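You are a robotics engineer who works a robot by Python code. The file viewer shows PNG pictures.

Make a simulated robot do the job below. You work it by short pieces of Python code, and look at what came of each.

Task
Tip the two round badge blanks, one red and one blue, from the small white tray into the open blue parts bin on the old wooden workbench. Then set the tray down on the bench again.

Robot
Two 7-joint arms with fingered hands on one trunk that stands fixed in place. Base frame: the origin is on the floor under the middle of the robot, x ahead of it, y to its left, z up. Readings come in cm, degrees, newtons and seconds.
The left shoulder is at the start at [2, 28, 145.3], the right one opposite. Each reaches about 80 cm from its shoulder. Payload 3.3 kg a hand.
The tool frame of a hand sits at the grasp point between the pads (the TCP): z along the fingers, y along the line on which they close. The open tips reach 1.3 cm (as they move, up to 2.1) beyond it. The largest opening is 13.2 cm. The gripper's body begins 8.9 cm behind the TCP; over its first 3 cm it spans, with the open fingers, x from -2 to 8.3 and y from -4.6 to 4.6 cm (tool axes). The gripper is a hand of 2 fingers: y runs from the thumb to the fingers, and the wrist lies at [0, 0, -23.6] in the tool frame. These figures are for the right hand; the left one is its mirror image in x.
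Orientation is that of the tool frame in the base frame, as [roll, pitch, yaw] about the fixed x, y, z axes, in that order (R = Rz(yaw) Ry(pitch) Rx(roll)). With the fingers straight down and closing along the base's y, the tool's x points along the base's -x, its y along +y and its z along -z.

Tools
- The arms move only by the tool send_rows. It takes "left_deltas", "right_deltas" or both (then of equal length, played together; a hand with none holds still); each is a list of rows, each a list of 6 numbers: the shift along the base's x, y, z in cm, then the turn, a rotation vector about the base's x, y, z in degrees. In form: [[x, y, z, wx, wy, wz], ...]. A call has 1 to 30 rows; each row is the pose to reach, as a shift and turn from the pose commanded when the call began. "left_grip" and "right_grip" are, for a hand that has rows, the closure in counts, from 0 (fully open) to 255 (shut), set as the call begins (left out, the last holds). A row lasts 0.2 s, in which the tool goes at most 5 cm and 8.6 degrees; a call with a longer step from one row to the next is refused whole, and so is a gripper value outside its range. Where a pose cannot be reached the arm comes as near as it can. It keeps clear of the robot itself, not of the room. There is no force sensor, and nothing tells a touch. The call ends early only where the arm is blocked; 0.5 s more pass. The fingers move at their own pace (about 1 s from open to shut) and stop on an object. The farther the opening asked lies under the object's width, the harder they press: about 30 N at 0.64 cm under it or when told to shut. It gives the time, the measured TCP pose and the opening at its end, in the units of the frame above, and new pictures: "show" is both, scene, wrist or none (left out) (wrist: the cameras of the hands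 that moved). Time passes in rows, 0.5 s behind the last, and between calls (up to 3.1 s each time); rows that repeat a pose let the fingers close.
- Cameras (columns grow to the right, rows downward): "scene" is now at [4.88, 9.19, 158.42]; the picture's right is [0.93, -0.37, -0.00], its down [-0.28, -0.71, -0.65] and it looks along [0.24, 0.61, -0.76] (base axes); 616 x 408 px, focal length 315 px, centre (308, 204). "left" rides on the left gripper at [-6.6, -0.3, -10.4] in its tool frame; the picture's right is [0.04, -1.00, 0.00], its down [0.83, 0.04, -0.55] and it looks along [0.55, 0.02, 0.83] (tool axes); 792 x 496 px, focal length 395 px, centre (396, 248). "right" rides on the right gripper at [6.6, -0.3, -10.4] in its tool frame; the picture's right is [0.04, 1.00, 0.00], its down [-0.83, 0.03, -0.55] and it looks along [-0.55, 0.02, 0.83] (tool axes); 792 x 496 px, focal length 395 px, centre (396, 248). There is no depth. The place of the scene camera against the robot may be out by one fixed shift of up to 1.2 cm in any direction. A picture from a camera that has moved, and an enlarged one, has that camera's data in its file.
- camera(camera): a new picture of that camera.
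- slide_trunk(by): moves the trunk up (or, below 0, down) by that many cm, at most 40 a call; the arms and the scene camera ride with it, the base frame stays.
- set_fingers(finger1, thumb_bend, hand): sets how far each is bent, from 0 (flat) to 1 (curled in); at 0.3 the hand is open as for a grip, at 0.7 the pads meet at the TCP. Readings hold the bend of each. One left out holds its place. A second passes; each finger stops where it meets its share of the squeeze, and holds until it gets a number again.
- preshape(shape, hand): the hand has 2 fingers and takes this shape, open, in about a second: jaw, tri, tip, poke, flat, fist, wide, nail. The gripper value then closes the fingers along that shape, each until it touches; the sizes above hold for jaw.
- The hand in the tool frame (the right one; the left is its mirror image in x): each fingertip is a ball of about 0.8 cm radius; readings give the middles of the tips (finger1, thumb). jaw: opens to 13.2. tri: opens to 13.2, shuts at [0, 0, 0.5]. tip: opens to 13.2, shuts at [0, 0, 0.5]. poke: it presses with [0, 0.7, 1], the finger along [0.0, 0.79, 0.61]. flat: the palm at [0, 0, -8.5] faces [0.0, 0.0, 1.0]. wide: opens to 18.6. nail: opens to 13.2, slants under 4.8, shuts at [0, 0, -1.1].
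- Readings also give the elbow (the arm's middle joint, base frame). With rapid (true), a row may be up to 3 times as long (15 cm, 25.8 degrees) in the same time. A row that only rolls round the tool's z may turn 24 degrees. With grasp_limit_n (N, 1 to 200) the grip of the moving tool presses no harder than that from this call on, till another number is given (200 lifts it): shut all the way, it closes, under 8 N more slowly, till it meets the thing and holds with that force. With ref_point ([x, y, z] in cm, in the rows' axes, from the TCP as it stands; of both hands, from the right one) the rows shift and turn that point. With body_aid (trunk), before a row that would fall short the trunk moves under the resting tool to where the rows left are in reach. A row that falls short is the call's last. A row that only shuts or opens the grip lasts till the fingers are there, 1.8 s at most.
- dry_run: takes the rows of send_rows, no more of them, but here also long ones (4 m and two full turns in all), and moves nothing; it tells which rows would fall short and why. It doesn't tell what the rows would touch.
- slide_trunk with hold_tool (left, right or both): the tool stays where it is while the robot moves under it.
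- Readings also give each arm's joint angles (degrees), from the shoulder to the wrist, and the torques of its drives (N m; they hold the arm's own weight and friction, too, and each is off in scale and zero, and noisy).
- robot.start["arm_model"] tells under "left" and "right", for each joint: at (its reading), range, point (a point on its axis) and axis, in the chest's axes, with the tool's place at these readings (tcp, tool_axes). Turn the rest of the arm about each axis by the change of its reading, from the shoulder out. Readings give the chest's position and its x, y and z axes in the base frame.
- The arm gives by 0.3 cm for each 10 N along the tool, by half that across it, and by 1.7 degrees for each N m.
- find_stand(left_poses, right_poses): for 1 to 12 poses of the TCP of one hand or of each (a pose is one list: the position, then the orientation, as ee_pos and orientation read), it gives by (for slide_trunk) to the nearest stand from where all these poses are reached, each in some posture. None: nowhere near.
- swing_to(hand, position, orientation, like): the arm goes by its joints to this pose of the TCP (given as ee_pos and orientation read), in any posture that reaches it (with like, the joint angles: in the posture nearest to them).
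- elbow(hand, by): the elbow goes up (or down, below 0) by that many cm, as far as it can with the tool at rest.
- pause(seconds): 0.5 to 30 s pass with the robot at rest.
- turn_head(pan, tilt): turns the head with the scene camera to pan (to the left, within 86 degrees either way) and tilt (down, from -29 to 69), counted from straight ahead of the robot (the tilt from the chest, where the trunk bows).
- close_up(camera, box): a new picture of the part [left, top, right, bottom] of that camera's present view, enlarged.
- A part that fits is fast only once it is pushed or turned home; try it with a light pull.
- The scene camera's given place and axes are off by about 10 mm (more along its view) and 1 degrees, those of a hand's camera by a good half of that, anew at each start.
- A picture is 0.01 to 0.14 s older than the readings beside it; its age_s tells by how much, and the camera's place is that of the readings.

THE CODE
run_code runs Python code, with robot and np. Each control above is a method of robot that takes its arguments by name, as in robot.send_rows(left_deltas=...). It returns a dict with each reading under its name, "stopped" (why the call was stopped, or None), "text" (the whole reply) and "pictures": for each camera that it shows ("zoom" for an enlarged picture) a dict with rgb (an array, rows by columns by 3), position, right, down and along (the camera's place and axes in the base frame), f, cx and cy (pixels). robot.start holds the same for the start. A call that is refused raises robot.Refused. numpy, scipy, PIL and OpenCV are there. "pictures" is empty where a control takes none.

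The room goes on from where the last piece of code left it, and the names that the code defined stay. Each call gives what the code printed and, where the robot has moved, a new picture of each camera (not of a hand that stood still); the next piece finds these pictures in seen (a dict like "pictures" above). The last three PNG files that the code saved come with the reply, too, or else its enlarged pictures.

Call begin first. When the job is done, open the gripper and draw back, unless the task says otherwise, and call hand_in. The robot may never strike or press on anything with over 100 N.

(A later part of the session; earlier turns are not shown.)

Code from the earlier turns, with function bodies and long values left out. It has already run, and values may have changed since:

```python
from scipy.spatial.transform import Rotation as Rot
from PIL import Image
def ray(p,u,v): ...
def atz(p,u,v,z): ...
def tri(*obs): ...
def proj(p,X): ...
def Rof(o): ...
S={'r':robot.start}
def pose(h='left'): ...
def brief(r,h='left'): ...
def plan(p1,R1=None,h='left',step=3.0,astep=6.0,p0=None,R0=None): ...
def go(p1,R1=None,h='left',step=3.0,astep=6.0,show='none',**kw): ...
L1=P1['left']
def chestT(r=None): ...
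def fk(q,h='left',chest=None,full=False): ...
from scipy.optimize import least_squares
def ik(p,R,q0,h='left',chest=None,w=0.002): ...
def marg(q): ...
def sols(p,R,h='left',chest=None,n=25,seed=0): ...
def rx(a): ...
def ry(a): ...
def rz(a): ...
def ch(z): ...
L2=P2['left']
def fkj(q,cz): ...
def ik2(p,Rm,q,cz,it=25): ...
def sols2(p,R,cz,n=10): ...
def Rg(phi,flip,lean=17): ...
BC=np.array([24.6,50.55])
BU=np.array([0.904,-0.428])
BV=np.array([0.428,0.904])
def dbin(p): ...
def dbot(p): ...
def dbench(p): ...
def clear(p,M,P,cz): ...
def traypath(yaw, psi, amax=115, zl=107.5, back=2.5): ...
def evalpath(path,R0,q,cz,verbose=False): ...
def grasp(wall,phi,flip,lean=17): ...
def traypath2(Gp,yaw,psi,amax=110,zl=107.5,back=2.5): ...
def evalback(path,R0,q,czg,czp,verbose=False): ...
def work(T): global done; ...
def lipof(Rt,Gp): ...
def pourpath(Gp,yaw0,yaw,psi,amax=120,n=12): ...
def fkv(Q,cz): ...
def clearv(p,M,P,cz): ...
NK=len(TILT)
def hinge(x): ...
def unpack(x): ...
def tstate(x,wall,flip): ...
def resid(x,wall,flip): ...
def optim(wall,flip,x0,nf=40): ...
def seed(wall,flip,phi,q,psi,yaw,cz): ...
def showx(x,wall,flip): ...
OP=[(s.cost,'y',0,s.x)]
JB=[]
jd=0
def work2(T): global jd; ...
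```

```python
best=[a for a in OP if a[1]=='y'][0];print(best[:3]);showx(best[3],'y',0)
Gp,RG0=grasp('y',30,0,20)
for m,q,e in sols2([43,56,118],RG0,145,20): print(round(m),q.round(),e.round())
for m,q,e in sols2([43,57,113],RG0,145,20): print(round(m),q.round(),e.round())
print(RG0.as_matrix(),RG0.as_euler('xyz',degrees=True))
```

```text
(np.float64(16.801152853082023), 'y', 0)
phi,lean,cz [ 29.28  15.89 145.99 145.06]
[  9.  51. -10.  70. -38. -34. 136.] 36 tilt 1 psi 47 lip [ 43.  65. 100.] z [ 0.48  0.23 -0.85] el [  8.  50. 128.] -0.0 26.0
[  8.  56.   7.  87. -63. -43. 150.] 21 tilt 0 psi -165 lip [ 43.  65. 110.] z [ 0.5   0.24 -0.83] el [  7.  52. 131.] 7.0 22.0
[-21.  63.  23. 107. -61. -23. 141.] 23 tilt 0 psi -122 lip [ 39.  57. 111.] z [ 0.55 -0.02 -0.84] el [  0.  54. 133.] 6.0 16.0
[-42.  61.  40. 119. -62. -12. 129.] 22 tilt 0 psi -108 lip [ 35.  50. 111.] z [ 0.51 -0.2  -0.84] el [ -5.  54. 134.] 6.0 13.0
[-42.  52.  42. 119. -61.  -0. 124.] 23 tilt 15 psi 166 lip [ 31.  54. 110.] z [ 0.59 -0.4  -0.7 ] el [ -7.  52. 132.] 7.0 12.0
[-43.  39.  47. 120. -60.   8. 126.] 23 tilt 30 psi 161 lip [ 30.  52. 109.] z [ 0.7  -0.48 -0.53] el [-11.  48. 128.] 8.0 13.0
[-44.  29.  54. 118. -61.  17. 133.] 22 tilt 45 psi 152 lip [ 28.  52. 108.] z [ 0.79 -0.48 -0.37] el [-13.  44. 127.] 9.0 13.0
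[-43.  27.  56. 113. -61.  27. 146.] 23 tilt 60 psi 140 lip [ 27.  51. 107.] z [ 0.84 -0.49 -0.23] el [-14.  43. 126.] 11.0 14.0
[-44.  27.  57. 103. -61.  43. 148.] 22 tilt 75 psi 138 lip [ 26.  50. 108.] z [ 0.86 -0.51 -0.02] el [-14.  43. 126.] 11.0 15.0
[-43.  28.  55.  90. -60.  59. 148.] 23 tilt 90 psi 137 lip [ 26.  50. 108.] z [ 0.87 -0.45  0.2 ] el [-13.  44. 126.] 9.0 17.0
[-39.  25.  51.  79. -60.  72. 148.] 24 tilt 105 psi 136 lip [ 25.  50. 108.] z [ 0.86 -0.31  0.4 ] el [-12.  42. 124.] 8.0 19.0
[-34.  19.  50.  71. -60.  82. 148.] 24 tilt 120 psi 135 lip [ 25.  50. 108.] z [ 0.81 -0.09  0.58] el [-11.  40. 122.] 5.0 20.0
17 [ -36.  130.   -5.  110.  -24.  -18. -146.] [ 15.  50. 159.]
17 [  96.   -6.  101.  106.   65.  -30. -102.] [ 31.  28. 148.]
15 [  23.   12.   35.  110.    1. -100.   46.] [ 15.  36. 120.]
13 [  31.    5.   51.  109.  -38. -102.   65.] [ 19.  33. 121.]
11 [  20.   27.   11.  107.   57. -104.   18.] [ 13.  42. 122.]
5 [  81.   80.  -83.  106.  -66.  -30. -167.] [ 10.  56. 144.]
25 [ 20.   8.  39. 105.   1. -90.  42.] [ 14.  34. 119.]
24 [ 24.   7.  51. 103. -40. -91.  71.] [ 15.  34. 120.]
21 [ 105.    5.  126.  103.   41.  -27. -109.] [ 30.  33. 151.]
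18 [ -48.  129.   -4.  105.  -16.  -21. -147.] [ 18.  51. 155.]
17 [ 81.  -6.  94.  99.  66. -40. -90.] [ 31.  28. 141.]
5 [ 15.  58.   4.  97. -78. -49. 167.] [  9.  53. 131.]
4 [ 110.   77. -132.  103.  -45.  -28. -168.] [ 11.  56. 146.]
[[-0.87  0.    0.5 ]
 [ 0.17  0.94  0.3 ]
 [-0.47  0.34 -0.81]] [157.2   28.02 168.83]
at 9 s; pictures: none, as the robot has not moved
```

```python
for yaw in (-20,-35,-50):
  for p in ([44,52,120],[46,50,118]):
    q,e,P=ik2(np.array(p,float),(rz(yaw)*RG0).as_matrix(),[0,70,10,95,-60,-25,145],145,40);print(yaw,p,q.round(),round(e,2),P[3].round())
q=[0,70,10,95,-60,-25,145]
for p,yaw in [([46,50,119],-35),([45,54,114],-20),([43,57,109],-8),([43,58.3,104],0),([43,59.2,98],0)]:
    q,e,P=ik2(np.array(p,float),(rz(yaw)*RG0).as_matrix(),q,145,30);print(yaw,p,q.round(),round(e,2),P[3].round())
print('cans',atz(L1,218,348,96),atz(L1,170,325,96))
```

```text
-20 [44, 52, 120] [ 31.  76. -18. 107. -75. -25. 169.] 0.0 [  9.  56. 140.]
-20 [46, 50, 118] [ 37.  70. -24. 104. -75. -31. 168.] 0.0 [ 11.  55. 138.]
-35 [44, 52, 120] [ 25.  81. -16. 101. -65. -11. 149.] 0.0 [  7.  57. 142.]
-35 [46, 50, 118] [ 33.  75. -24.  99. -66. -16. 148.] 0.0 [  9.  56. 139.]
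-50 [44, 52, 120] [ 33.  81. -24.  91. -66.   2. 129.] 0.0 [  7.  57. 142.]
-50 [46, 50, 118] [ 38.  75. -28.  90. -66.  -3. 129.] 0.0 [  9.  56. 140.]
-35 [46, 50, 119] [ 36.  75. -25.  99. -68. -16. 150.] 0.0 [  9.  56. 140.]
-20 [45, 54, 114] [ 23.  75. -22.  98. -58. -26. 157.] 0.0 [  8.  56. 138.]
-8 [43, 57, 109] [  7.  68.  -9.  95. -53. -36. 157.] 0.0 [  6.  55. 134.]
0 [43, 58.3, 104] [  6.  58.  -9.  88. -45. -43. 149.] 0.0 [  7.  53. 130.]
0 [43, 59.2, 98] [  6.  52. -13.  76. -30. -38. 135.] 0.0 [  7.  51. 127.]
cans [-7.46 78.37 96.  ] [-1.37 85.03 96.  ]
at 9 s; pictures: none, as the robot has not moved
```

```python
r=robot.send_rows(left_deltas=[[0]*6]*2,left_grip=165);S['r']=r;print(r['left_finger_gap'])
Rs=rz(-35)*RG0
r=robot.swing_to(hand='left',position=[44,52,121],orientation=list(Rs.as_euler('xyz',degrees=True)),like=[22,81,-14,102,-63,-10,150]);S['r']=r;brief(r);print(r['text'])
```

```text
4.6
stopped None t 15.2
  ee_pos [44.02, 52.0, 121.1]
  orientation [157.3, 27.8, 133.9]
  finger_gap 4.61
  joint angles [27.9, 80.4, -14.4, 102.4, -70.1, -11.7, 150.8]
  elbow [6.89, 56.7, 141.48]
  joint torques [7.6, 9.89, 6.18, 0.88, 0.86, -0.15, 0.02]
  chest [0.29, 0.44, 144.96]
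t: 15.2
left_ee_pos: [44.02, 52.0, 121.1]
left_orientation: [157.3, 27.8, 133.9]
left_finger_gap: 4.61
left_shape: jaw
left_bend: [0.56, 0.56]
left_fingertips: [[-0.01, 3.13, 0.5], [-0.01, -3.13, 0.49]]
left_joint angles: [27.9, 80.4, -14.4, 102.4, -70.1, -11.7, 150.8]
left_joint torques: [7.6, 9.89, 6.18, 0.88, 0.86, -0.15, 0.02]
left_elbow: [6.89, 56.7, 141.48]
right_ee_pos: [34.67, 1.7, 142.71]
right_orientation: [-179.9, 0.0, 180.0]
right_finger_gap: 13.18
right_shape: jaw
right_bend: [0.3, 0.3]
right_fingertips: [[-0.01, 7.42, 0.47], [-0.02, -7.35, 0.51]]
right_joint angles: [154.9, -19.6, -131.8, 68.7, -34.5, 78.4, 106.9]
right_joint torques: [8.78, 6.74, 0.02, -4.49, 0.0, 0.01, -0.01]
right_elbow: [14.75, -16.25, 168.58]
trunk travel left (down, up): [-73.4, 2.7]
chest position: [0.29, 0.44, 144.96]
chest axes: [[1.0, 0.0, -0.0027], [0.0, 1.0, -0.0029], [0.0027, 0.0029, 1.0]]
head pan, tilt: [68.5, 49.3]
at 15 s; pictures: scene, left
```

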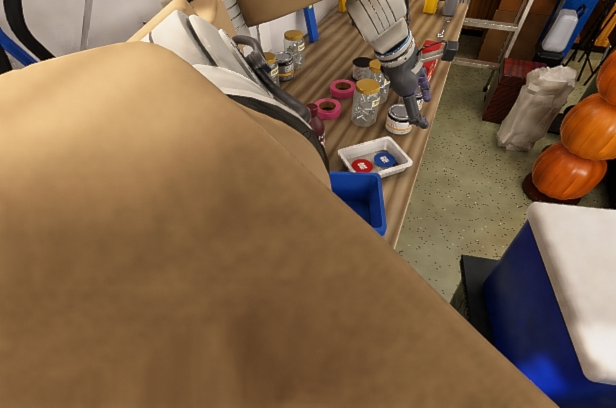

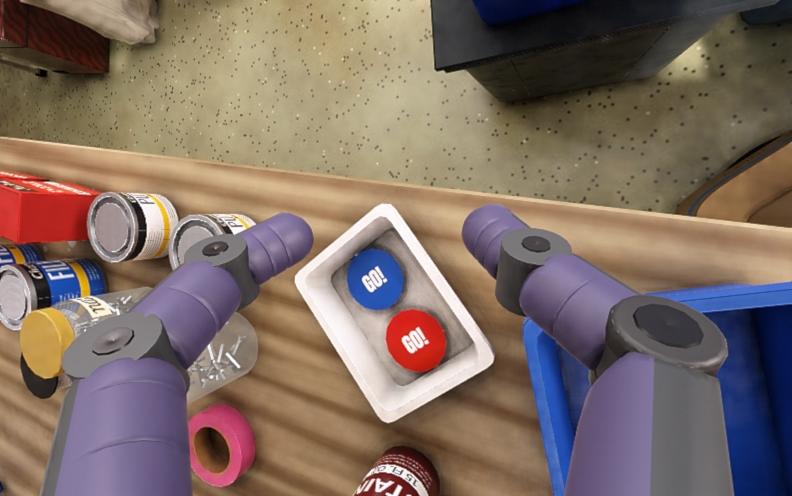

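```python
L3=seen['left']
Q,Gp_,cz_,p_,M_,P_,T_,tilt_,h_,lip_=tstate(best[3],'y',0)
for k in range(NK):
    Rt=Rot.from_matrix(T_[k]);psi=np.degrees(np.arctan2(h_[k,1],h_[k,0]))
    ax=np.cross([0,0,1],[h_[k,0],h_[k,1],0]);Y=Rt*Rot.from_rotvec(ax*tilt_[k],degrees=True).inv()
    print(round(tilt_[k]),round(psi),Y.as_rotvec(degrees=True).round(),p_[k].round(1))
def trayR(a,yaw,psi):
    d=np.array([np.cos(np.radians(psi)),np.sin(np.radians(psi)),0]);return rz(yaw)*Rot.from_rotvec(np.cross([0,0,1],d)*a,degrees=True)
def rowsfor(poses,h='left'):
    p0,R0=pose(h);return [list(np.r_[np.array(p)-p0,(R*R0.inv()).as_rotvec(degrees=True)]) for p,R in poses]
poses=[([45,54,114],rz(-20)*RG0),([43,57,109],rz(-8)*RG0),([43,58.3,104],RG0),([43,59,98],RG0),([43,59,104],RG0),([43,59,109],rz(-5)*RG0)]+[(p_[k],Rot.from_matrix(T_[k])*RG0) for k in range(2,NK)]
print(robot.dry_run(left_deltas=rowsfor(poses))['text'])
```

```text
1 47 [-0.  0. -0.] [43.1 59.5 98.7]
0 -165 [ 0. -0. -0.] [ 43.   59.3 109.1]
0 -122 [  0.  -0. -28.] [ 36.9  51.8 109.6]
0 -108 [  0.  -0. -47.] [ 30.7  46.5 109.6]
15 166 [ -0.  -0. -50.] [ 30.3  41.7 111.4]
30 161 [ -0.  -0. -42.] [ 29.6  40.  113.3]
45 152 [ -0.  -0. -31.] [ 28.1  40.8 115.7]
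60 140 [ -0.  -0. -21.] [ 27.8  42.3 118. ]
75 138 [ -0.  -0. -19.] [ 26.1  44.7 120.3]
90 137 [ -0.   0. -16.] [ 24.1  47.9 121.5]
105 136 [  0.   0. -10.] [ 22.2  50.4 121.5]
120 135 [ 0.  0. -1.] [ 19.7  52.2 120.6]
every row is in reach
left fingertips at the last pose, as now bent (base frame): [[21.6, 53.6, 118.5], [18.5, 50.8, 123.1]]
at 15 s; pictures: scene
```

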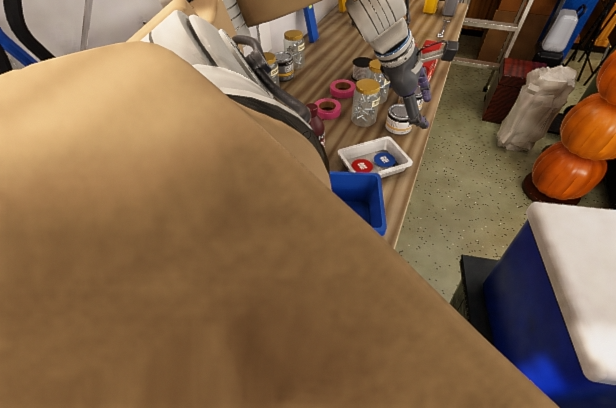

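```python
def path(poses,h='left',step=2.5,astep=5.0,show='none',dry=False,**kw):
    p0,R0=pose(h);seq=[];pa,Ra=p0,R0
    for pb,Rb in poses:
        pb=np.array(pb,float);rv=(Rb*Ra.inv()).as_rotvec(degrees=True)
        n=max(1,int(np.ceil(max(np.linalg.norm(pb-pa)/step,np.linalg.norm(rv)/astep))))
        seq+=[(pa+(pb-pa)*i/n,Rot.from_rotvec(rv*i/n,degrees=True)*Ra) for i in range(1,n+1)];pa,Ra=pb,Rb
    assert len(seq)<=30,len(seq)
    a={h+'_deltas':rowsfor(seq,h)}
    if dry: print(robot.dry_run(**a)['text']);return
    if show!='none': a['show']=show
    r=robot.send_rows(**a,**kw);S['r']=r;brief(r,h);return r
r=path([([45,54,114],rz(-20)*RG0),([43,56,110],rz(-8)*RG0),([42.5,57,107],RG0)],show='both')
L4=r['pictures']['left']
```

```text
stopped None t 17.6
  ee_pos [42.38, 56.87, 106.89]
  orientation [157.3, 28.1, 168.5]
  finger_gap 4.6
  joint angles [11.6, 68.5, -20.0, 97.1, -49.6, -41.9, 167.1]
  elbow [7.08, 54.68, 134.29]
  joint torques [7.74, 10.66, 5.95, 1.87, 0.76, -0.19, 0.02]
  chest [0.28, 0.43, 144.96]
at 18 s; pictures: scene, left
```

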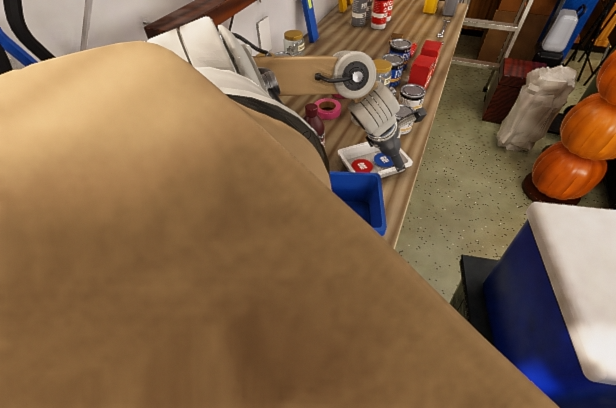

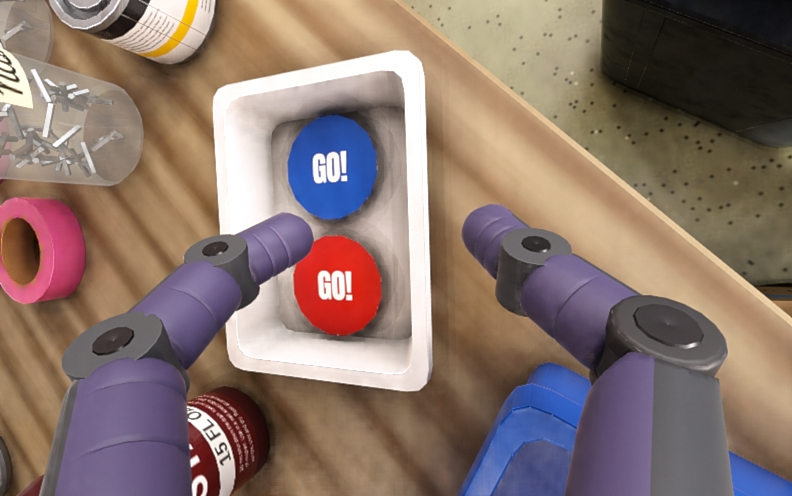

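```python
def blob(p,col):
    a=p['rgb'].astype(int);R,G_,B=a[...,0],a[...,1],a[...,2]
    m=((R>150)&(G_<70)&(B<70)) if col=='r' else ((B>140)&(R<70)&(G_<130))
    return m
def textc(p,u,v,rad):
    a=p['rgb'].astype(int);yy,xx=np.mgrid[:a.shape[0],:a.shape[1]]
    m=(a.min(2)>170)&((xx-u)**2+(yy-v)**2<rad**2);return xx[m].mean()+.5,yy[m].mean()+.5
ob=[(L1,*textc(L1,213,65,20)),(L2,*textc(L2,427,300,22)),(L3,*textc(L3,416,341,21)),(L4,*textc(L4,336,286,29))]
print('red',tri(*ob),tri(*ob[1:]))
ob=[(L2,*textc(L2,424,226,22)),(L3,*textc(L3,375,279,21)),(L4,*textc(L4,331,167,29))]
print('blue',tri(*ob))
print('c -x-y',tri((L1,274,114),(L2,498,363),(L3,497,360),(L4,431,393)))
print('c -x+y',tri((L1,163,118),(L2,354,357),(L3,387,425),(L4,229,369)))
print('c +x-y',tri((L2,492,163),(L3,387,201),(L4,422,47)))
print('c +x+y',tri((L2,350,175),(L3,293,277),(L4,213,89)))
p,R=pose()
for t in S['r']['left_fingertips']: print(proj(L4,p+R.apply(t)))
im=Image.fromarray(L4['rgb']).crop((180,20,580,420)).resize((1200,1200),Image.LANCZOS);im.save('a.png')
r=robot.close_up(camera='scene',box=[325,120,425,190]);Image.fromarray(r['pictures']['zoom']['rgb']).save('b.png')
```

```text
red (array([39.44, 64.53, 97.48]), [0.1, 0.02, 0.07, 0.12]) (array([39.41, 64.5 , 97.5 ]), [0.05, 0.07, 0.09])
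blue (array([46.45, 64.56, 97.3 ]), [0.04, 0.07, 0.09])
c -x-y (array([ 34.63,  58.05, 100.01]), [0.03, 0.08, 0.1, 0.13])
c -x+y (array([34.5 , 70.94, 99.61]), [0.14, 0.14, 0.27, 0.18])
c +x-y (array([51.27, 58.06, 99.35]), [0.1, 0.14, 0.05])
c +x+y (array([51.44, 71.04, 99.31]), [0.1, 0.22, 0.14])
[296.25 233.15]
[493.96 226.93]
at 18 s; pictures: a.png, b.png
```

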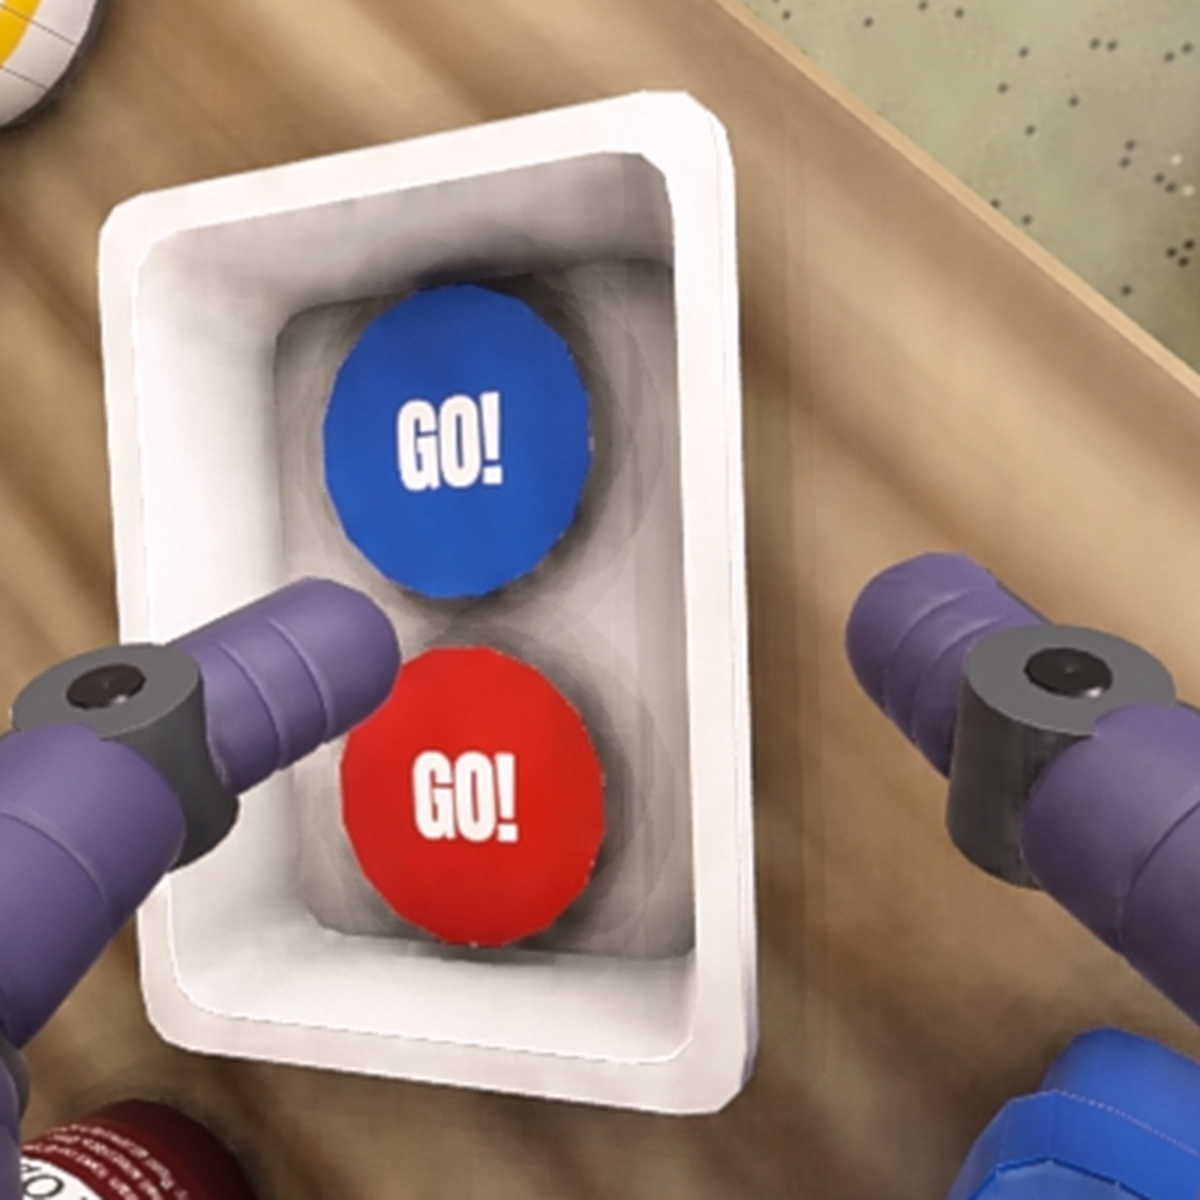

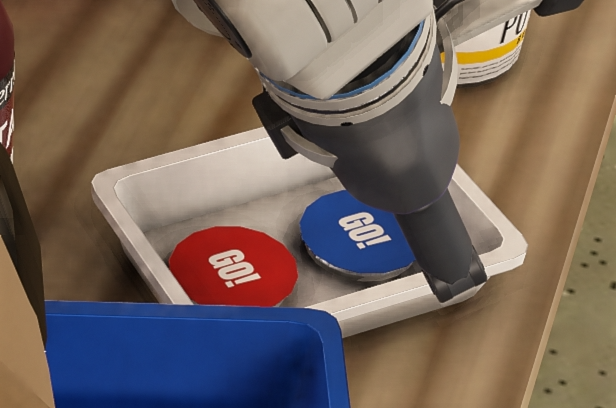

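```python
print('far wall top/floor',atz(L4,230,193,99.6),atz(L4,273,193,96.4))
print('near rim in/out',atz(L4,408.5,220,99.6),atz(L4,425,220,99.6),atz(L4,429.5,220,99.1))
r=path([([42.7,57.7,102.3],RG0)],step=1.2,show='both',left_grip=201)
L5=r['pictures']['left'];p,R=pose()
for t in r['left_fingertips']: print(p+R.apply(t),proj(L5,p+R.apply(t)))
```

```text
far wall top/floor [45.09 70.13 99.6 ] [45.25 69.53 96.4 ]
near rim in/out [43.03 58.94 99.6 ] [42.99 58.09 99.6 ] [42.99 58.01 99.1 ]
stopped None t 18.9
  ee_pos [42.84, 57.86, 102.28]
  orientation [156.9, 28.2, 168.9]
  finger_gap 2.41
  joint angles [10.1, 63.9, -23.6, 89.0, -37.7, -40.6, 156.3]
  elbow [7.09, 53.59, 131.82]
  joint torques [6.73, 11.21, 5.73, 2.54, 0.92, -0.2, 0.09]
  chest [0.3, 0.44, 144.96]
[ 43.13  59.82 102.51] [338.05 226.75]
[ 43.08  55.99 101.11] [465.86 224.64]
at 19 s; pictures: scene, left
```

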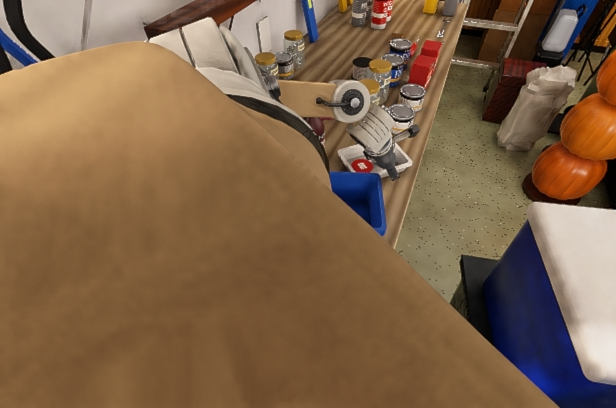

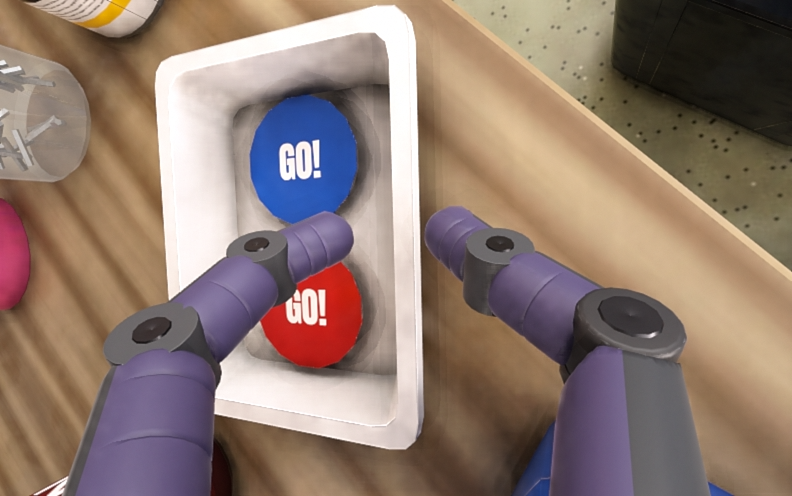

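```python
RG1=grasp('y',30,0,17)[1]
r=path([([42.7,58.1,100.2],RG1),([42.7,58.65,98.5],RG1)],step=0.7,show='both')
L6=r['pictures']['left'];p,R=pose()
for t in r['left_fingertips']: print(p+R.apply(t),proj(L6,p+R.apply(t)))
z=robot.close_up(camera='scene',box=[325,120,425,190])
```

```text
stopped None t 20.6
  ee_pos [42.74, 58.55, 98.62]
  orientation [160.9, 28.2, 170.7]
  finger_gap 2.75
  joint angles [10.8, 60.3, -24.9, 79.1, -33.6, -33.1, 150.1]
  elbow [7.36, 52.55, 130.55]
  joint torques [6.06, 9.91, 4.27, 1.24, 0.51, -0.23, -0.06]
  chest [0.29, 0.29, 145.03]
[42.95 60.81 98.87] [325.37 235.37]
[43.   56.51 97.52] [465.94 228.6 ]
at 21 s; pictures: scene, left, 027_zoom.png
```

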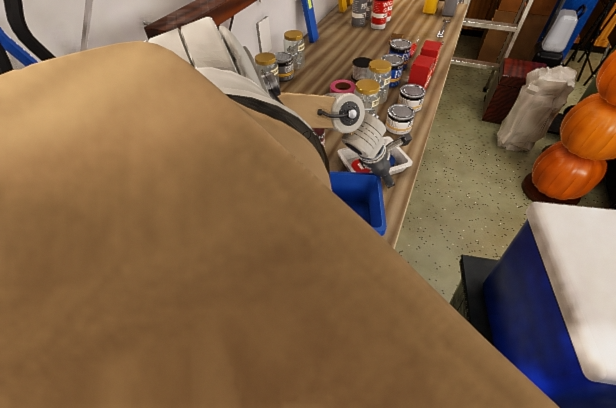

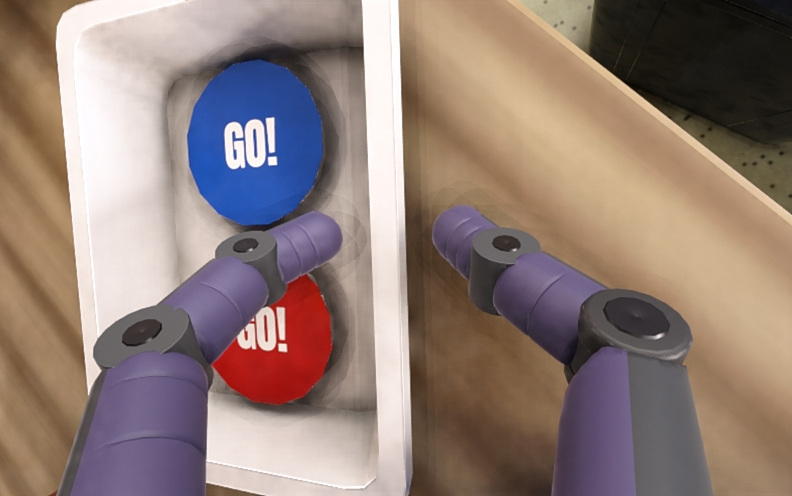

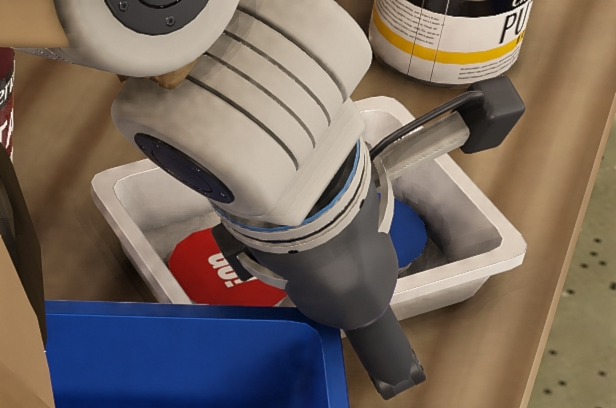

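```python
r=robot.send_rows(left_deltas=[[0,0.1,-0.3,0,0,0]]*2);S['r']=r;brief(r)
r=robot.send_rows(left_deltas=[[0]*6]*2,left_grip=228);S['r']=r;print(r['left_finger_gap'])
r=robot.send_rows(left_deltas=[[0]*6]*4,left_grip=255,show='both');S['r']=r;brief(r);print(r['left_fingertips'],r['left_bend'])
L7=r['pictures']['left'];PG=pose()
z=robot.close_up(camera='scene',box=[325,120,425,190])
```

```text
stopped None t 21.0
  ee_pos [42.81, 58.65, 98.69]
  orientation [161.2, 28.1, 170.8]
  finger_gap 2.75
  joint angles [11.4, 59.9, -25.0, 78.0, -33.9, -32.8, 149.6]
  elbow [7.64, 52.51, 130.36]
  joint torques [4.99, 9.3, 3.57, 0.65, 0.22, -0.28, -0.08]
  chest [0.38, 0.21, 144.93]
1.25
stopped None t 23.2
  ee_pos [42.84, 58.66, 98.57]
  orientation [161.5, 28.1, 171.2]
  finger_gap 0.04
  joint angles [11.4, 59.8, -24.8, 77.9, -34.3, -32.6, 149.9]
  elbow [7.59, 52.65, 130.01]
  joint torques [4.52, 9.87, 3.55, 0.97, 0.37, -0.4, -0.09]
  chest [0.4, 0.23, 144.92]
[[0.02, 0.68, 0.44], [0.05, -0.68, 0.45]] [0.71, 0.71]
at 23 s; pictures: scene, left, 032_zoom.png
```

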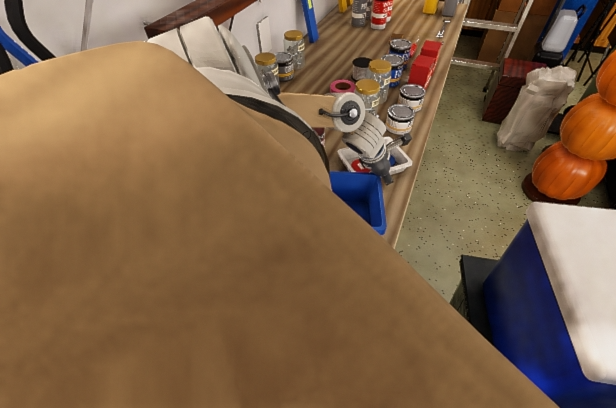

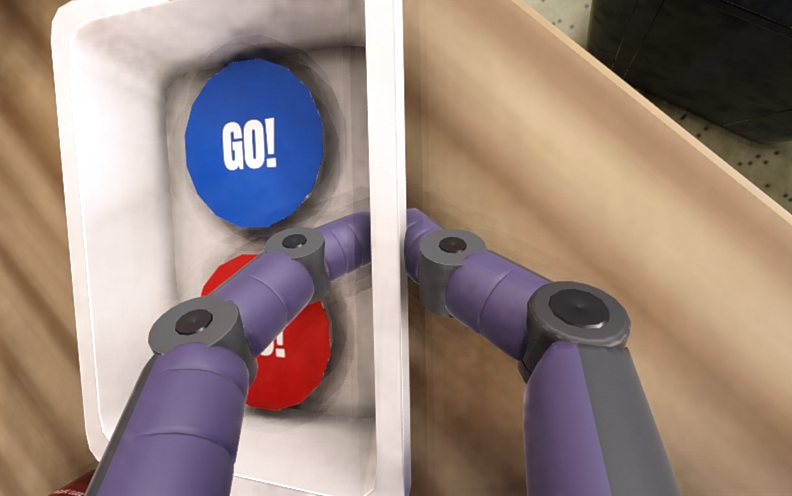

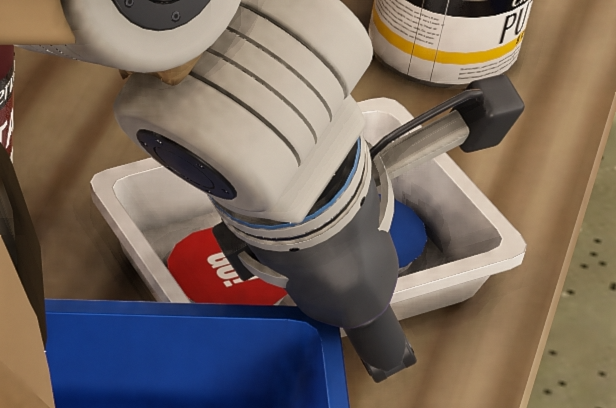

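```python
r=robot.send_rows(left_deltas=[[0.1*i,0.05*i,0.6*i,0,0,0] for i in range(1,7)],show='both');S['r']=r;brief(r);print(r['left_fingertips'])
L8=r['pictures']['left']
z=robot.close_up(camera='scene',box=[325,120,425,190])
```

```text
stopped None t 24.8
  ee_pos [43.33, 59.02, 101.91]
  orientation [160.9, 28.6, 170.6]
  finger_gap 0.05
  joint angles [12.4, 63.6, -23.7, 82.8, -39.1, -33.8, 155.0]
  elbow [7.73, 53.89, 132.01]
  joint torques [8.46, 11.49, 6.2, 2.08, 0.97, -0.07, -0.01]
  chest [0.36, 0.48, 145.18]
[[0.06, 0.69, 0.47], [-0.07, -0.54, 0.31]]
at 25 s; pictures: scene, left, 035_zoom.png
```

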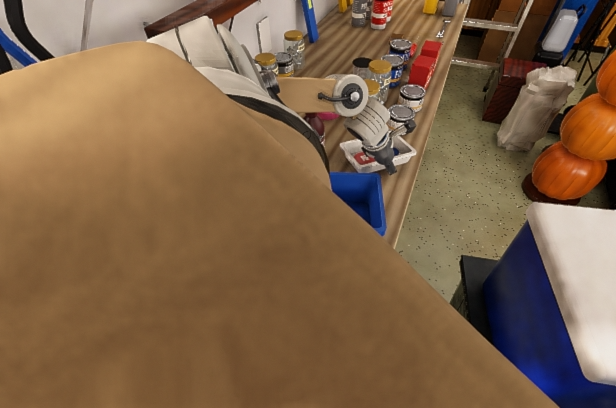

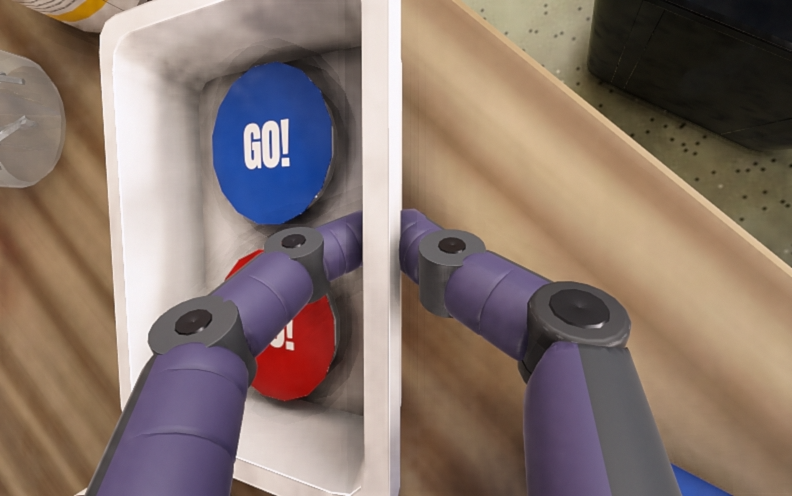

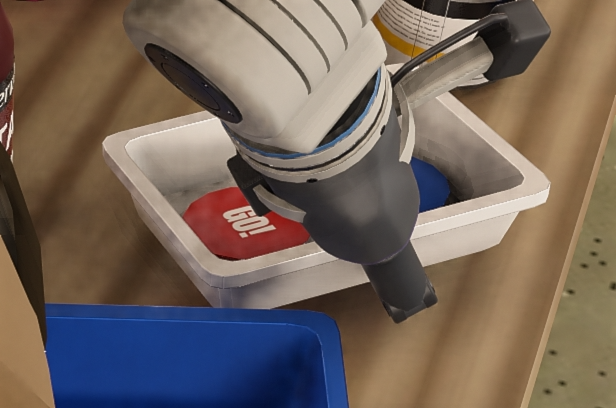

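```python
def fit_tray(pic,obs,x0=None,base=None):
    # obs: list of (kind, tray-point or (a,b) line, (u,v)); tray frame origin: rim centre
    def f(x):
        R=Rot.from_rotvec(x[3:],degrees=True);r=[]
        for o in obs:
            if o[0]=='p': r+=list(proj(pic,x[:3]+R.apply(o[1]))-o[2])
            else:
                a=proj(pic,x[:3]+R.apply(o[1][0]));b=proj(pic,x[:3]+R.apply(o[1][1]));d=(b-a)/np.linalg.norm(b-a);w=np.array(o[2])-a
                r.append(d[0]*w[1]-d[1]*w[0])
        return np.array(r)
    s=least_squares(f,x0);return s.x,s.fun
FAR=([-5,6.5,0],[5,6.5,0]);NIN=([-5,-5.65,0],[5,-5.65,0]);NOUT=([-5,-6.5,0],[5,-6.5,0]);XP=([7.6,-4,0],[7.6,4,0]);XM=([-7.6,-4,0],[-7.6,4,0])
x7,f7=fit_tray(L7,[('l',FAR,(53,50)),('l',FAR,(85,430)),('l',NIN,(366,20)),('l',NIN,(376,470)),('l',NOUT,(396,20)),('l',NOUT,(403,470)),('l',XM,(250,477)),('l',XM,(350,494)),('p',[3.5,0,-2.2],(250,144))],np.r_[43,64.6,99.6,0,0,0]);print(x7,f7)
x8,f8=fit_tray(L8,[('l',FAR,(100,60)),('l',FAR,(121,400)),('l',NIN,(361,20)),('l',NIN,(364,470)),('l',NOUT,(390,20)),('l',NOUT,(389,470)),('l',XM,(240,461)),('l',XM,(330,492)),('p',[3.5,0,-2.2],(267,144))],np.r_[43,64.6,101,-10,0,0]);print(x8,f8)
```

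```text
[42.87 64.67 99.57 -0.68  0.2  -0.9 ] [-0.48  0.62  0.16 -0.14 -0.16 -0.93 -2.92  2.09 -1.45  0.71]
[ 43.3   64.93 102.52  -9.05  -0.17  -2.33] [-0.63  0.61 -0.11  0.16  0.12 -1.05 -2.19  1.55 -1.42  0.44]
at 25 s; pictures: none, as the robot has not moved
```

```python
p,R=pose();Rt8=Rot.from_rotvec(x8[3:],degrees=True)
REL=R.inv()*Rt8;CREL=R.inv().apply(x8[:3]-p);print(CREL)
def tcp_for(Rt,pt,world):
    Rh=Rt*REL.inv();return np.array(world)-Rt.apply(pt)-Rh.apply(CREL),Rh
CORN=np.array([-8.2,6.2,0])
TP=np.array([[sx*a,sy*b,z] for (a,b,z) in [(8.5,6.5,0),(7.2,5.2,-3.6)] for sx,sy in [(s,1) for s in np.linspace(-1,1,7)]+[(s,-1) for s in np.linspace(-1,1,7)]+[(1,s) for s in (-.5,0,.5)]+[(-1,s) for s in (-.5,0,.5)]])
def trayclear(ph,Rh):
    X=ph+Rh.apply(CREL)+(Rh*REL).apply(TP);d=X[:,:2]-BC
    u=abs(d@BU);v=abs(d@BV);ins=np.minimum(9.3-u,7.1-v);out=np.linalg.norm(np.maximum(np.c_[u-11.8,v-8.2],0),axis=1)
    hor=np.where(ins>0,ins,out);db=np.hypot(hor,np.maximum(X[:,2]-104.8,0))
    return db.min().round(1),round(min(dbot(x) for x in X),1),X[:,2].min().round(1)
AIM=BC-2*np.array([np.cos(np.radians(120)),np.sin(np.radians(120))])-1.5*np.array([np.cos(np.radians(30)),np.sin(np.radians(30))]);print(AIM)
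KEY=[(8,-38,100,[27.5,56,112]),(20,-40,140,[26.5,53.5,111]),(32,-36,150,[25.5,51,110]),(45,-30,148,[25,49.5,108.5]),(60,-22,141,[*AIM,107.5]),(75,-19,138,[*AIM,106.5]),(90,-16,137,[*AIM,106]),(105,-11,136,[*AIM,106]),(120,-3,135,[*AIM,106.5])]
def pourpose(a):
    A=[k[0] for k in KEY];f=lambda v:np.interp(a,A,v)
    Rt=trayR(a,f([k[1] for k in KEY]),f([k[2] for k in KEY]))
    return tcp_for(Rt,CORN,[f([k[3][i] for k in KEY]) for i in range(3)])
LIFT=[(np.array([43.3,58.3,106]),rz(-6)*R),(np.array([42.5,56,111]),rz(-20)*R),(np.array([37,51,112]),rz(-30)*R)]
ALL=LIFT+[pourpose(k[0]) for k in KEY]
q=S['r']['left_joint angles']
for ph,Rh in ALL:
    q,e,P=ik2(ph,Rh.as_matrix(),q,145,25);c1,c2=clearv(ph[None],Rh.as_matrix()[None],P[None],np.array([145.]))
    print(ph.round(1),q.round(),round(e,2),'el',P[3].round(),'wr',P[5].round(),c1.min().round(1),c2.min().round(1),trayclear(ph,Rh))
print(robot.dry_run(left_deltas=rowsfor(ALL))['text'])
```

```text
[0.58 5.83 0.95]
[24.3  48.07]
[ 43.3  58.3 106. ] [ 10.  67. -15.  87. -47. -30. 154.] 0.0 el [  7.  54. 134.] wr [ 31.  54. 126.] 3.8 22.0 (np.float64(4.7), np.float64(5.8), np.float64(102.2))
[ 42.5  56.  111. ] [  5.  76.  -9.  95. -52. -19. 152.] 0.0 el [  6.  56. 138.] wr [ 29.  55. 131.] 7.7 20.6 (np.float64(5.8), np.float64(8.6), np.float64(107.2))
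[ 37  51 112] [-32.  73.  28. 112. -56. -18. 149.] 0.0 el [  0.  56. 138.] wr [ 24.  52. 132.] 8.4 15.1 (np.float64(4.8), np.float64(8.9), np.float64(108.2))
[ 26.8  41.3 112.3] [-52.  55.  46. 144. -63. -29. 152.] 0.0 el [ -9.  53. 134.] wr [ 13.  43. 132.] 8.6 3.4 (np.float64(4.0), np.float64(15.5), np.float64(108.6))
[ 25.3  39.2 114.4] [-52.  35.  57. 142. -65. -10. 139.] 0.0 el [-14.  47. 130.] wr [  9.  45. 131.] 10.1 5.7 (np.float64(5.1), np.float64(18.1), np.float64(108.1))
[ 24.8  37.5 115.7] [-51.  21.  58. 142. -62.  -2. 134.] 0.0 el [-17.  41. 127.] wr [  6.  45. 129.] 10.9 5.8 (np.float64(4.3), np.float64(20.7), np.float64(107.7))
[ 25.   37.5 117. ] [-49.  13.  60. 138. -62.   7. 136.] 0.0 el [-18.  37. 126.] wr [  5.  45. 127.] 11.3 6.6 (np.float64(3.5), np.float64(22.3), np.float64(106.9))
[ 24.9  38.8 118.9] [-47.  11.  63. 133. -61.  17. 146.] 0.0 el [-18.  36. 125.] wr [  4.  47. 126.] 12.2 8.4 (np.float64(3.2), np.float64(23.8), np.float64(106.9))
[ 24.   42.  119.9] [-46.  13.  63. 119. -61.  31. 149.] 0.0 el [-17.  37. 125.] wr [  2.  51. 123.] 11.5 11.3 (np.float64(3.2), np.float64(22.4), np.float64(106.1))
[ 22.6  45.2 120.3] [-45.  14.  62. 105. -61.  46. 150.] 0.0 el [-16.  37. 125.] wr [  0.  53. 118.] 9.8 14.5 (np.float64(3.8), np.float64(19.7), np.float64(105.6))
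[ 20.8  48.4 120.3] [-42.  13.  60.  93. -62.  58. 151.] 0.0 el [-15.  37. 124.] wr [ -1.  54. 114.] 7.9 16.8 (np.float64(4.2), np.float64(16.0), np.float64(105.6))
[ 18.5  50.8 119.8] [-38.   9.  60.  83. -63.  68. 153.] 0.0 el [-14.  35. 122.] wr [ -3.  52. 109.] 6.2 18.7 (np.float64(4.5), np.float64(12.4), np.float64(106.1))
every row is in reach
left fingertips at the last pose, as now bent (base frame): [[19.2, 51.1, 119.3], [18.5, 50.5, 120.3]]
at 25 s; pictures: scene
```

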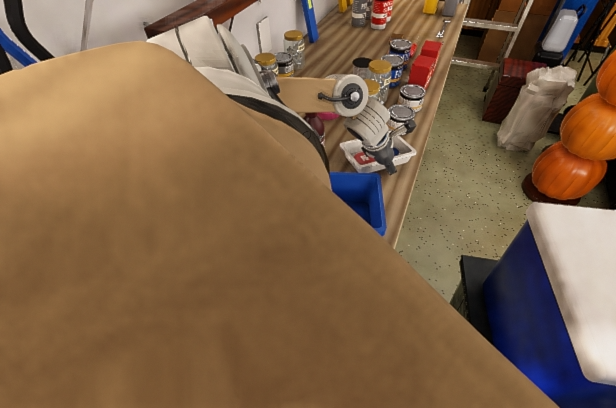

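```python
KEY=[(8,-34,100,[32,60,112]),(20,-36,140,[31,58,111]),(32,-33,148,[29.5,55.5,110]),(45,-28,146,[28,53,108.5]),(60,-22,141,[26.2,50.5,107.5]),(75,-19,138,[24.8,48.6,106.5]),(90,-16,137,[*AIM,106]),(105,-11,136,[*AIM,106]),(120,-3,135,[*AIM,106.5])]
LIFT=LIFT[:2]
ALL=LIFT+[pourpose(k[0]) for k in KEY]
q=S['r']['left_joint angles']
for ph,Rh in ALL:
    q,e,P=ik2(ph,Rh.as_matrix(),q,145,25);c1,c2=clearv(ph[None],Rh.as_matrix()[None],P[None],np.array([145.]))
    print(ph.round(1),q.round(),round(e,2),'el',P[3].round(),'wr',P[5].round(),c1.min().round(1),c2.min().round(1),trayclear(ph,Rh))
r=path(LIFT,step=1.0,astep=2.0,show='both')
```

```text
[ 43.3  58.3 106. ] [ 10.  67. -15.  87. -47. -30. 154.] 0.0 el [  7.  54. 134.] wr [ 31.  54. 126.] 3.8 22.0 (np.float64(4.7), np.float64(5.8), np.float64(102.2))
[ 42.5  56.  111. ] [  5.  76.  -9.  95. -52. -19. 152.] 0.0 el [  6.  56. 138.] wr [ 29.  55. 131.] 7.7 20.6 (np.float64(5.8), np.float64(8.6), np.float64(107.2))
[ 32.3  45.3 112.3] [-41.  63.  38. 131. -62. -27. 153.] 0.0 el [ -4.  55. 135.] wr [ 19.  46. 132.] 8.6 7.8 (np.float64(4.1), np.float64(12.0), np.float64(108.6))
[ 30.8  43.7 114.4] [-45.  46.  51. 131. -61. -12. 142.] 0.0 el [-10.  50. 131.] wr [ 14.  49. 131.] 10.0 9.1 (np.float64(3.3), np.float64(13.8), np.float64(108.1))
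[ 29.6  42.  115.9] [-45.  33.  55. 132. -59.  -4. 139.] 0.0 el [-13.  46. 128.] wr [ 11.  49. 129.] 10.6 9.2 (np.float64(4.0), np.float64(16.1), np.float64(107.7))
[ 28.5  41.1 117.1] [-45.  24.  57. 131. -58.   4. 141.] 0.0 el [-15.  42. 126.] wr [  8.  49. 127.] 11.0 9.8 (np.float64(4.4), np.float64(18.6), np.float64(106.9))
[ 26.8  41.3 118.9] [-46.  17.  61. 128. -58.  16. 148.] 0.0 el [-16.  39. 125.] wr [  6.  50. 126.] 12.0 10.4 (np.float64(4.8), np.float64(21.3), np.float64(106.9))
[ 24.5  42.5 119.9] [-46.  14.  63. 118. -60.  31. 150.] 0.0 el [-17.  38. 125.] wr [  3.  52. 123.] 11.5 11.7 (np.float64(3.8), np.float64(21.9), np.float64(106.1))
[ 22.6  45.2 120.3] [-45.  14.  62. 105. -61.  46. 150.] 0.0 el [-16.  37. 125.] wr [  0.  53. 118.] 9.8 14.5 (np.float64(3.8), np.float64(19.7), np.float64(105.6))
[ 20.8  48.4 120.3] [-42.  13.  60.  93. -61.  58. 152.] 0.0 el [-15.  37. 124.] wr [ -1.  54. 114.] 7.9 16.8 (np.float64(4.2), np.float64(16.0), np.float64(105.6))
[ 18.5  50.8 119.8] [-38.   9.  60.  83. -62.  68. 153.] 0.0 el [-14.  35. 122.] wr [ -3.  52. 109.] 6.2 18.7 (np.float64(4.5), np.float64(12.4), np.float64(106.1))
stopped None t 27.6
  ee_pos [42.54, 55.99, 110.82]
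  orientation [160.6, 28.2, 150.5]
  finger_gap 0.09
  joint angles [8.3, 79.4, -17.0, 97.3, -48.4, -18.6, 155.0]
  elbow [5.65, 56.57, 139.13]
  joint torques [7.71, 11.84, 6.83, 0.91, 1.04, -0.2, 0.01]
  chest [0.34, 0.49, 145.18]
at 28 s; pictures: scene, left
```

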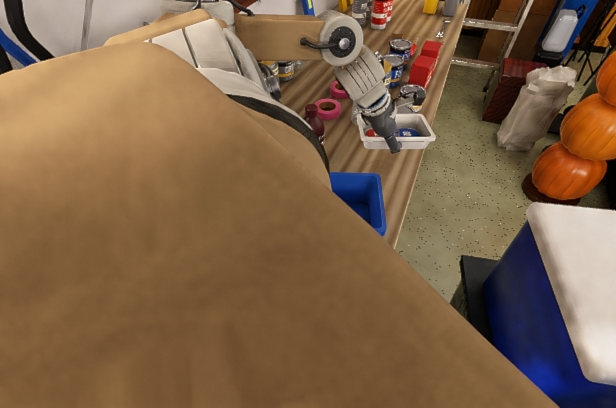

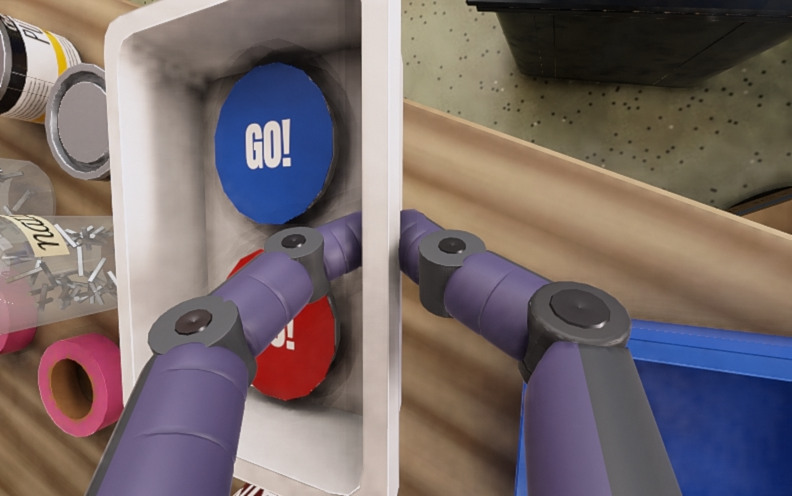

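```python
r=robot.send_rows(right_deltas=[[0,0,0,0,0,100*i/7] for i in range(1,8)]);S['r']=r;brief(r,'right')
r=path([pourpose(8)],step=1.2,astep=2.0,show='both')
c=robot.camera(camera='right')['pictures']['right'];Image.fromarray(c['rgb']).save('a.png');print(proj(c,[24.6,50.5,104.6]))
```

```text
stopped None t 29.6
  ee_pos [34.63, 1.69, 142.52]
  orientation [179.8, -0.3, -79.8]
  finger_gap 13.18
  joint angles [157.8, -19.5, -143.7, 72.7, 6.6, 78.1, 36.9]
  elbow [14.13, -16.73, 169.23]
  joint torques [8.75, 7.36, -0.18, -5.22, -0.1, 0.07, 0.03]
  chest [0.34, 0.49, 145.18]
stopped None t 32.8
  ee_pos [32.29, 45.27, 112.35]
  orientation [159.6, 29.7, 138.4]
  finger_gap 0.07
  joint angles [-2.7, 109.3, -45.1, 132.9, -4.7, -25.2, 160.3]
  elbow [4.35, 56.22, 153.19]
  joint torques [4.5, 10.63, 4.33, 0.72, 1.09, -0.16, 0.05]
  chest [0.27, 0.5, 145.2]
[393.81 360.51]
at 33 s; pictures: scene, right, left, a.png
```

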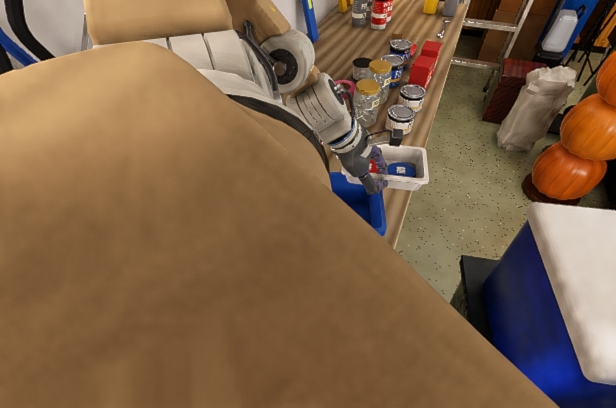

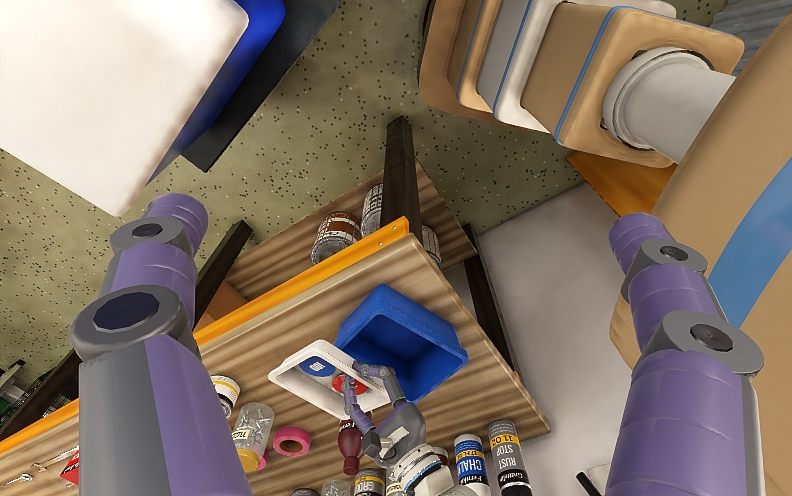

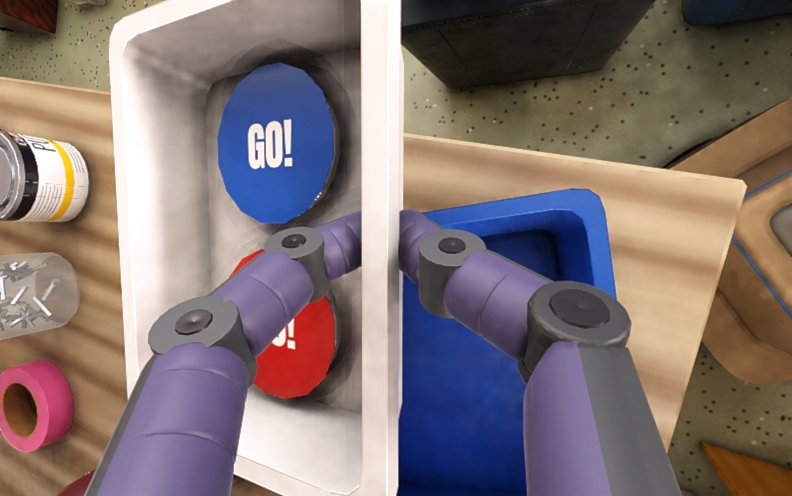

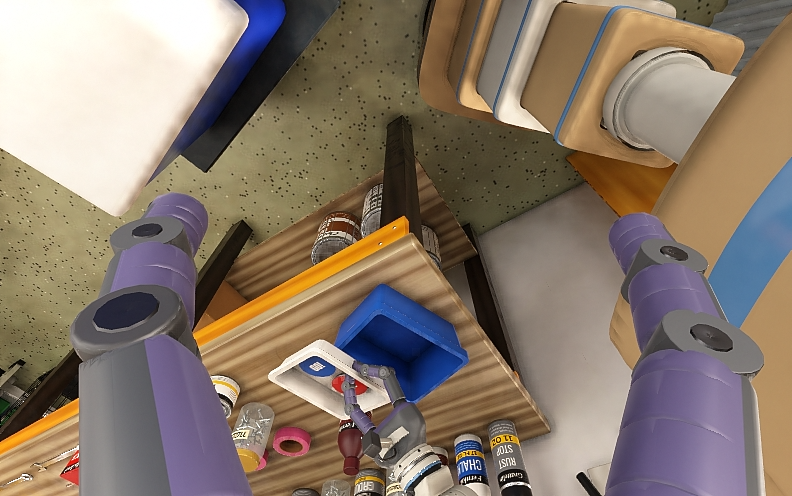

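```python
print(robot.dry_run(left_deltas=rowsfor([pourpose(a) for a in range(12,121,4)]))['text'])
q=S['r']['left_joint angles']
for a in range(15,121,15):
    ph,Rh=pourpose(a)
    q,e,P=ik2(ph,Rh.as_matrix(),q,145,12);c1,c2=clearv(ph[None],Rh.as_matrix()[None],P[None],np.array([145.]))
    print(a,ph.round(1),q.round(),round(e,2),'el',P[3].round(),'wr',P[5].round(),c1.min().round(1),c2.min().round(1))
def side(name='a.png',box=(250,270,530,470)):
    z=robot.close_up(camera='right',box=list(box))['pictures']['zoom'];Image.fromarray(z['rgb'][::-1,::-1]).save(name);return z
```

```text
left hand would fall short: row 21, 22, 23, 24, 25, 26, 27, 28 (row 21: joint 2, 3, 7 at its end (1 is at the shoulder); short by 0.8 cm and 4.0 degrees; another posture of the arm reaches the last pose; with body_aid the robot looks for a place from which the rows are in reach)
left fingertips at the last pose, as now bent (base frame): [[19.2, 51.1, 119.5], [18.5, 50.6, 120.5]]
15 [ 31.5  44.3 113.7] [  1. 112. -57. 132.   8. -15. 158.] 0.0 el [  3.  56. 154.] wr [ 17.  48. 132.] 9.7 8.7
30 [ 29.8  42.3 115.7] [  5. 109. -81. 132.  38.  -4. 148.] 0.0 el [  2.  56. 152.] wr [ 12.  49. 129.] 10.5 9.2
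45 [ 28.5  41.1 117.1] [  5. 104. -93. 131.  56.   5. 151.] 0.0 el [  2.  57. 149.] wr [  8.  49. 127.] 11.0 9.8
60 [ 26.8  41.3 118.9] [   7.  100. -104.  127.   70.   15.  163.] 0.0 el [  1.  57. 147.] wr [  6.  50. 126.] 12.0 10.4
75 [ 24.5  42.5 119.9] [  40.   93. -145.  117.   84.   25.  172.] 2.75 el [  1.  57. 143.] wr [  3.  51. 122.] 11.5 11.7
90 [ 22.6  45.2 120.3] [-66.  70. -20. 102.  81.  40. 172.] 10.42 el [ -7.  55. 138.] wr [  2.  54. 118.] 9.8 14.5
105 [ 20.8  48.4 120.3] [-54.  19.  43.  97. -25.  64. 170.] 0.0 el [-18.  39. 128.] wr [ -1.  54. 114.] 7.9 16.8
120 [ 18.5  50.8 119.8] [-41.   9.  55.  85. -51.  70. 160.] 0.0 el [-15.  35. 123.] wr [ -3.  52. 109.] 6.2 18.7
at 33 s; pictures: scene
```

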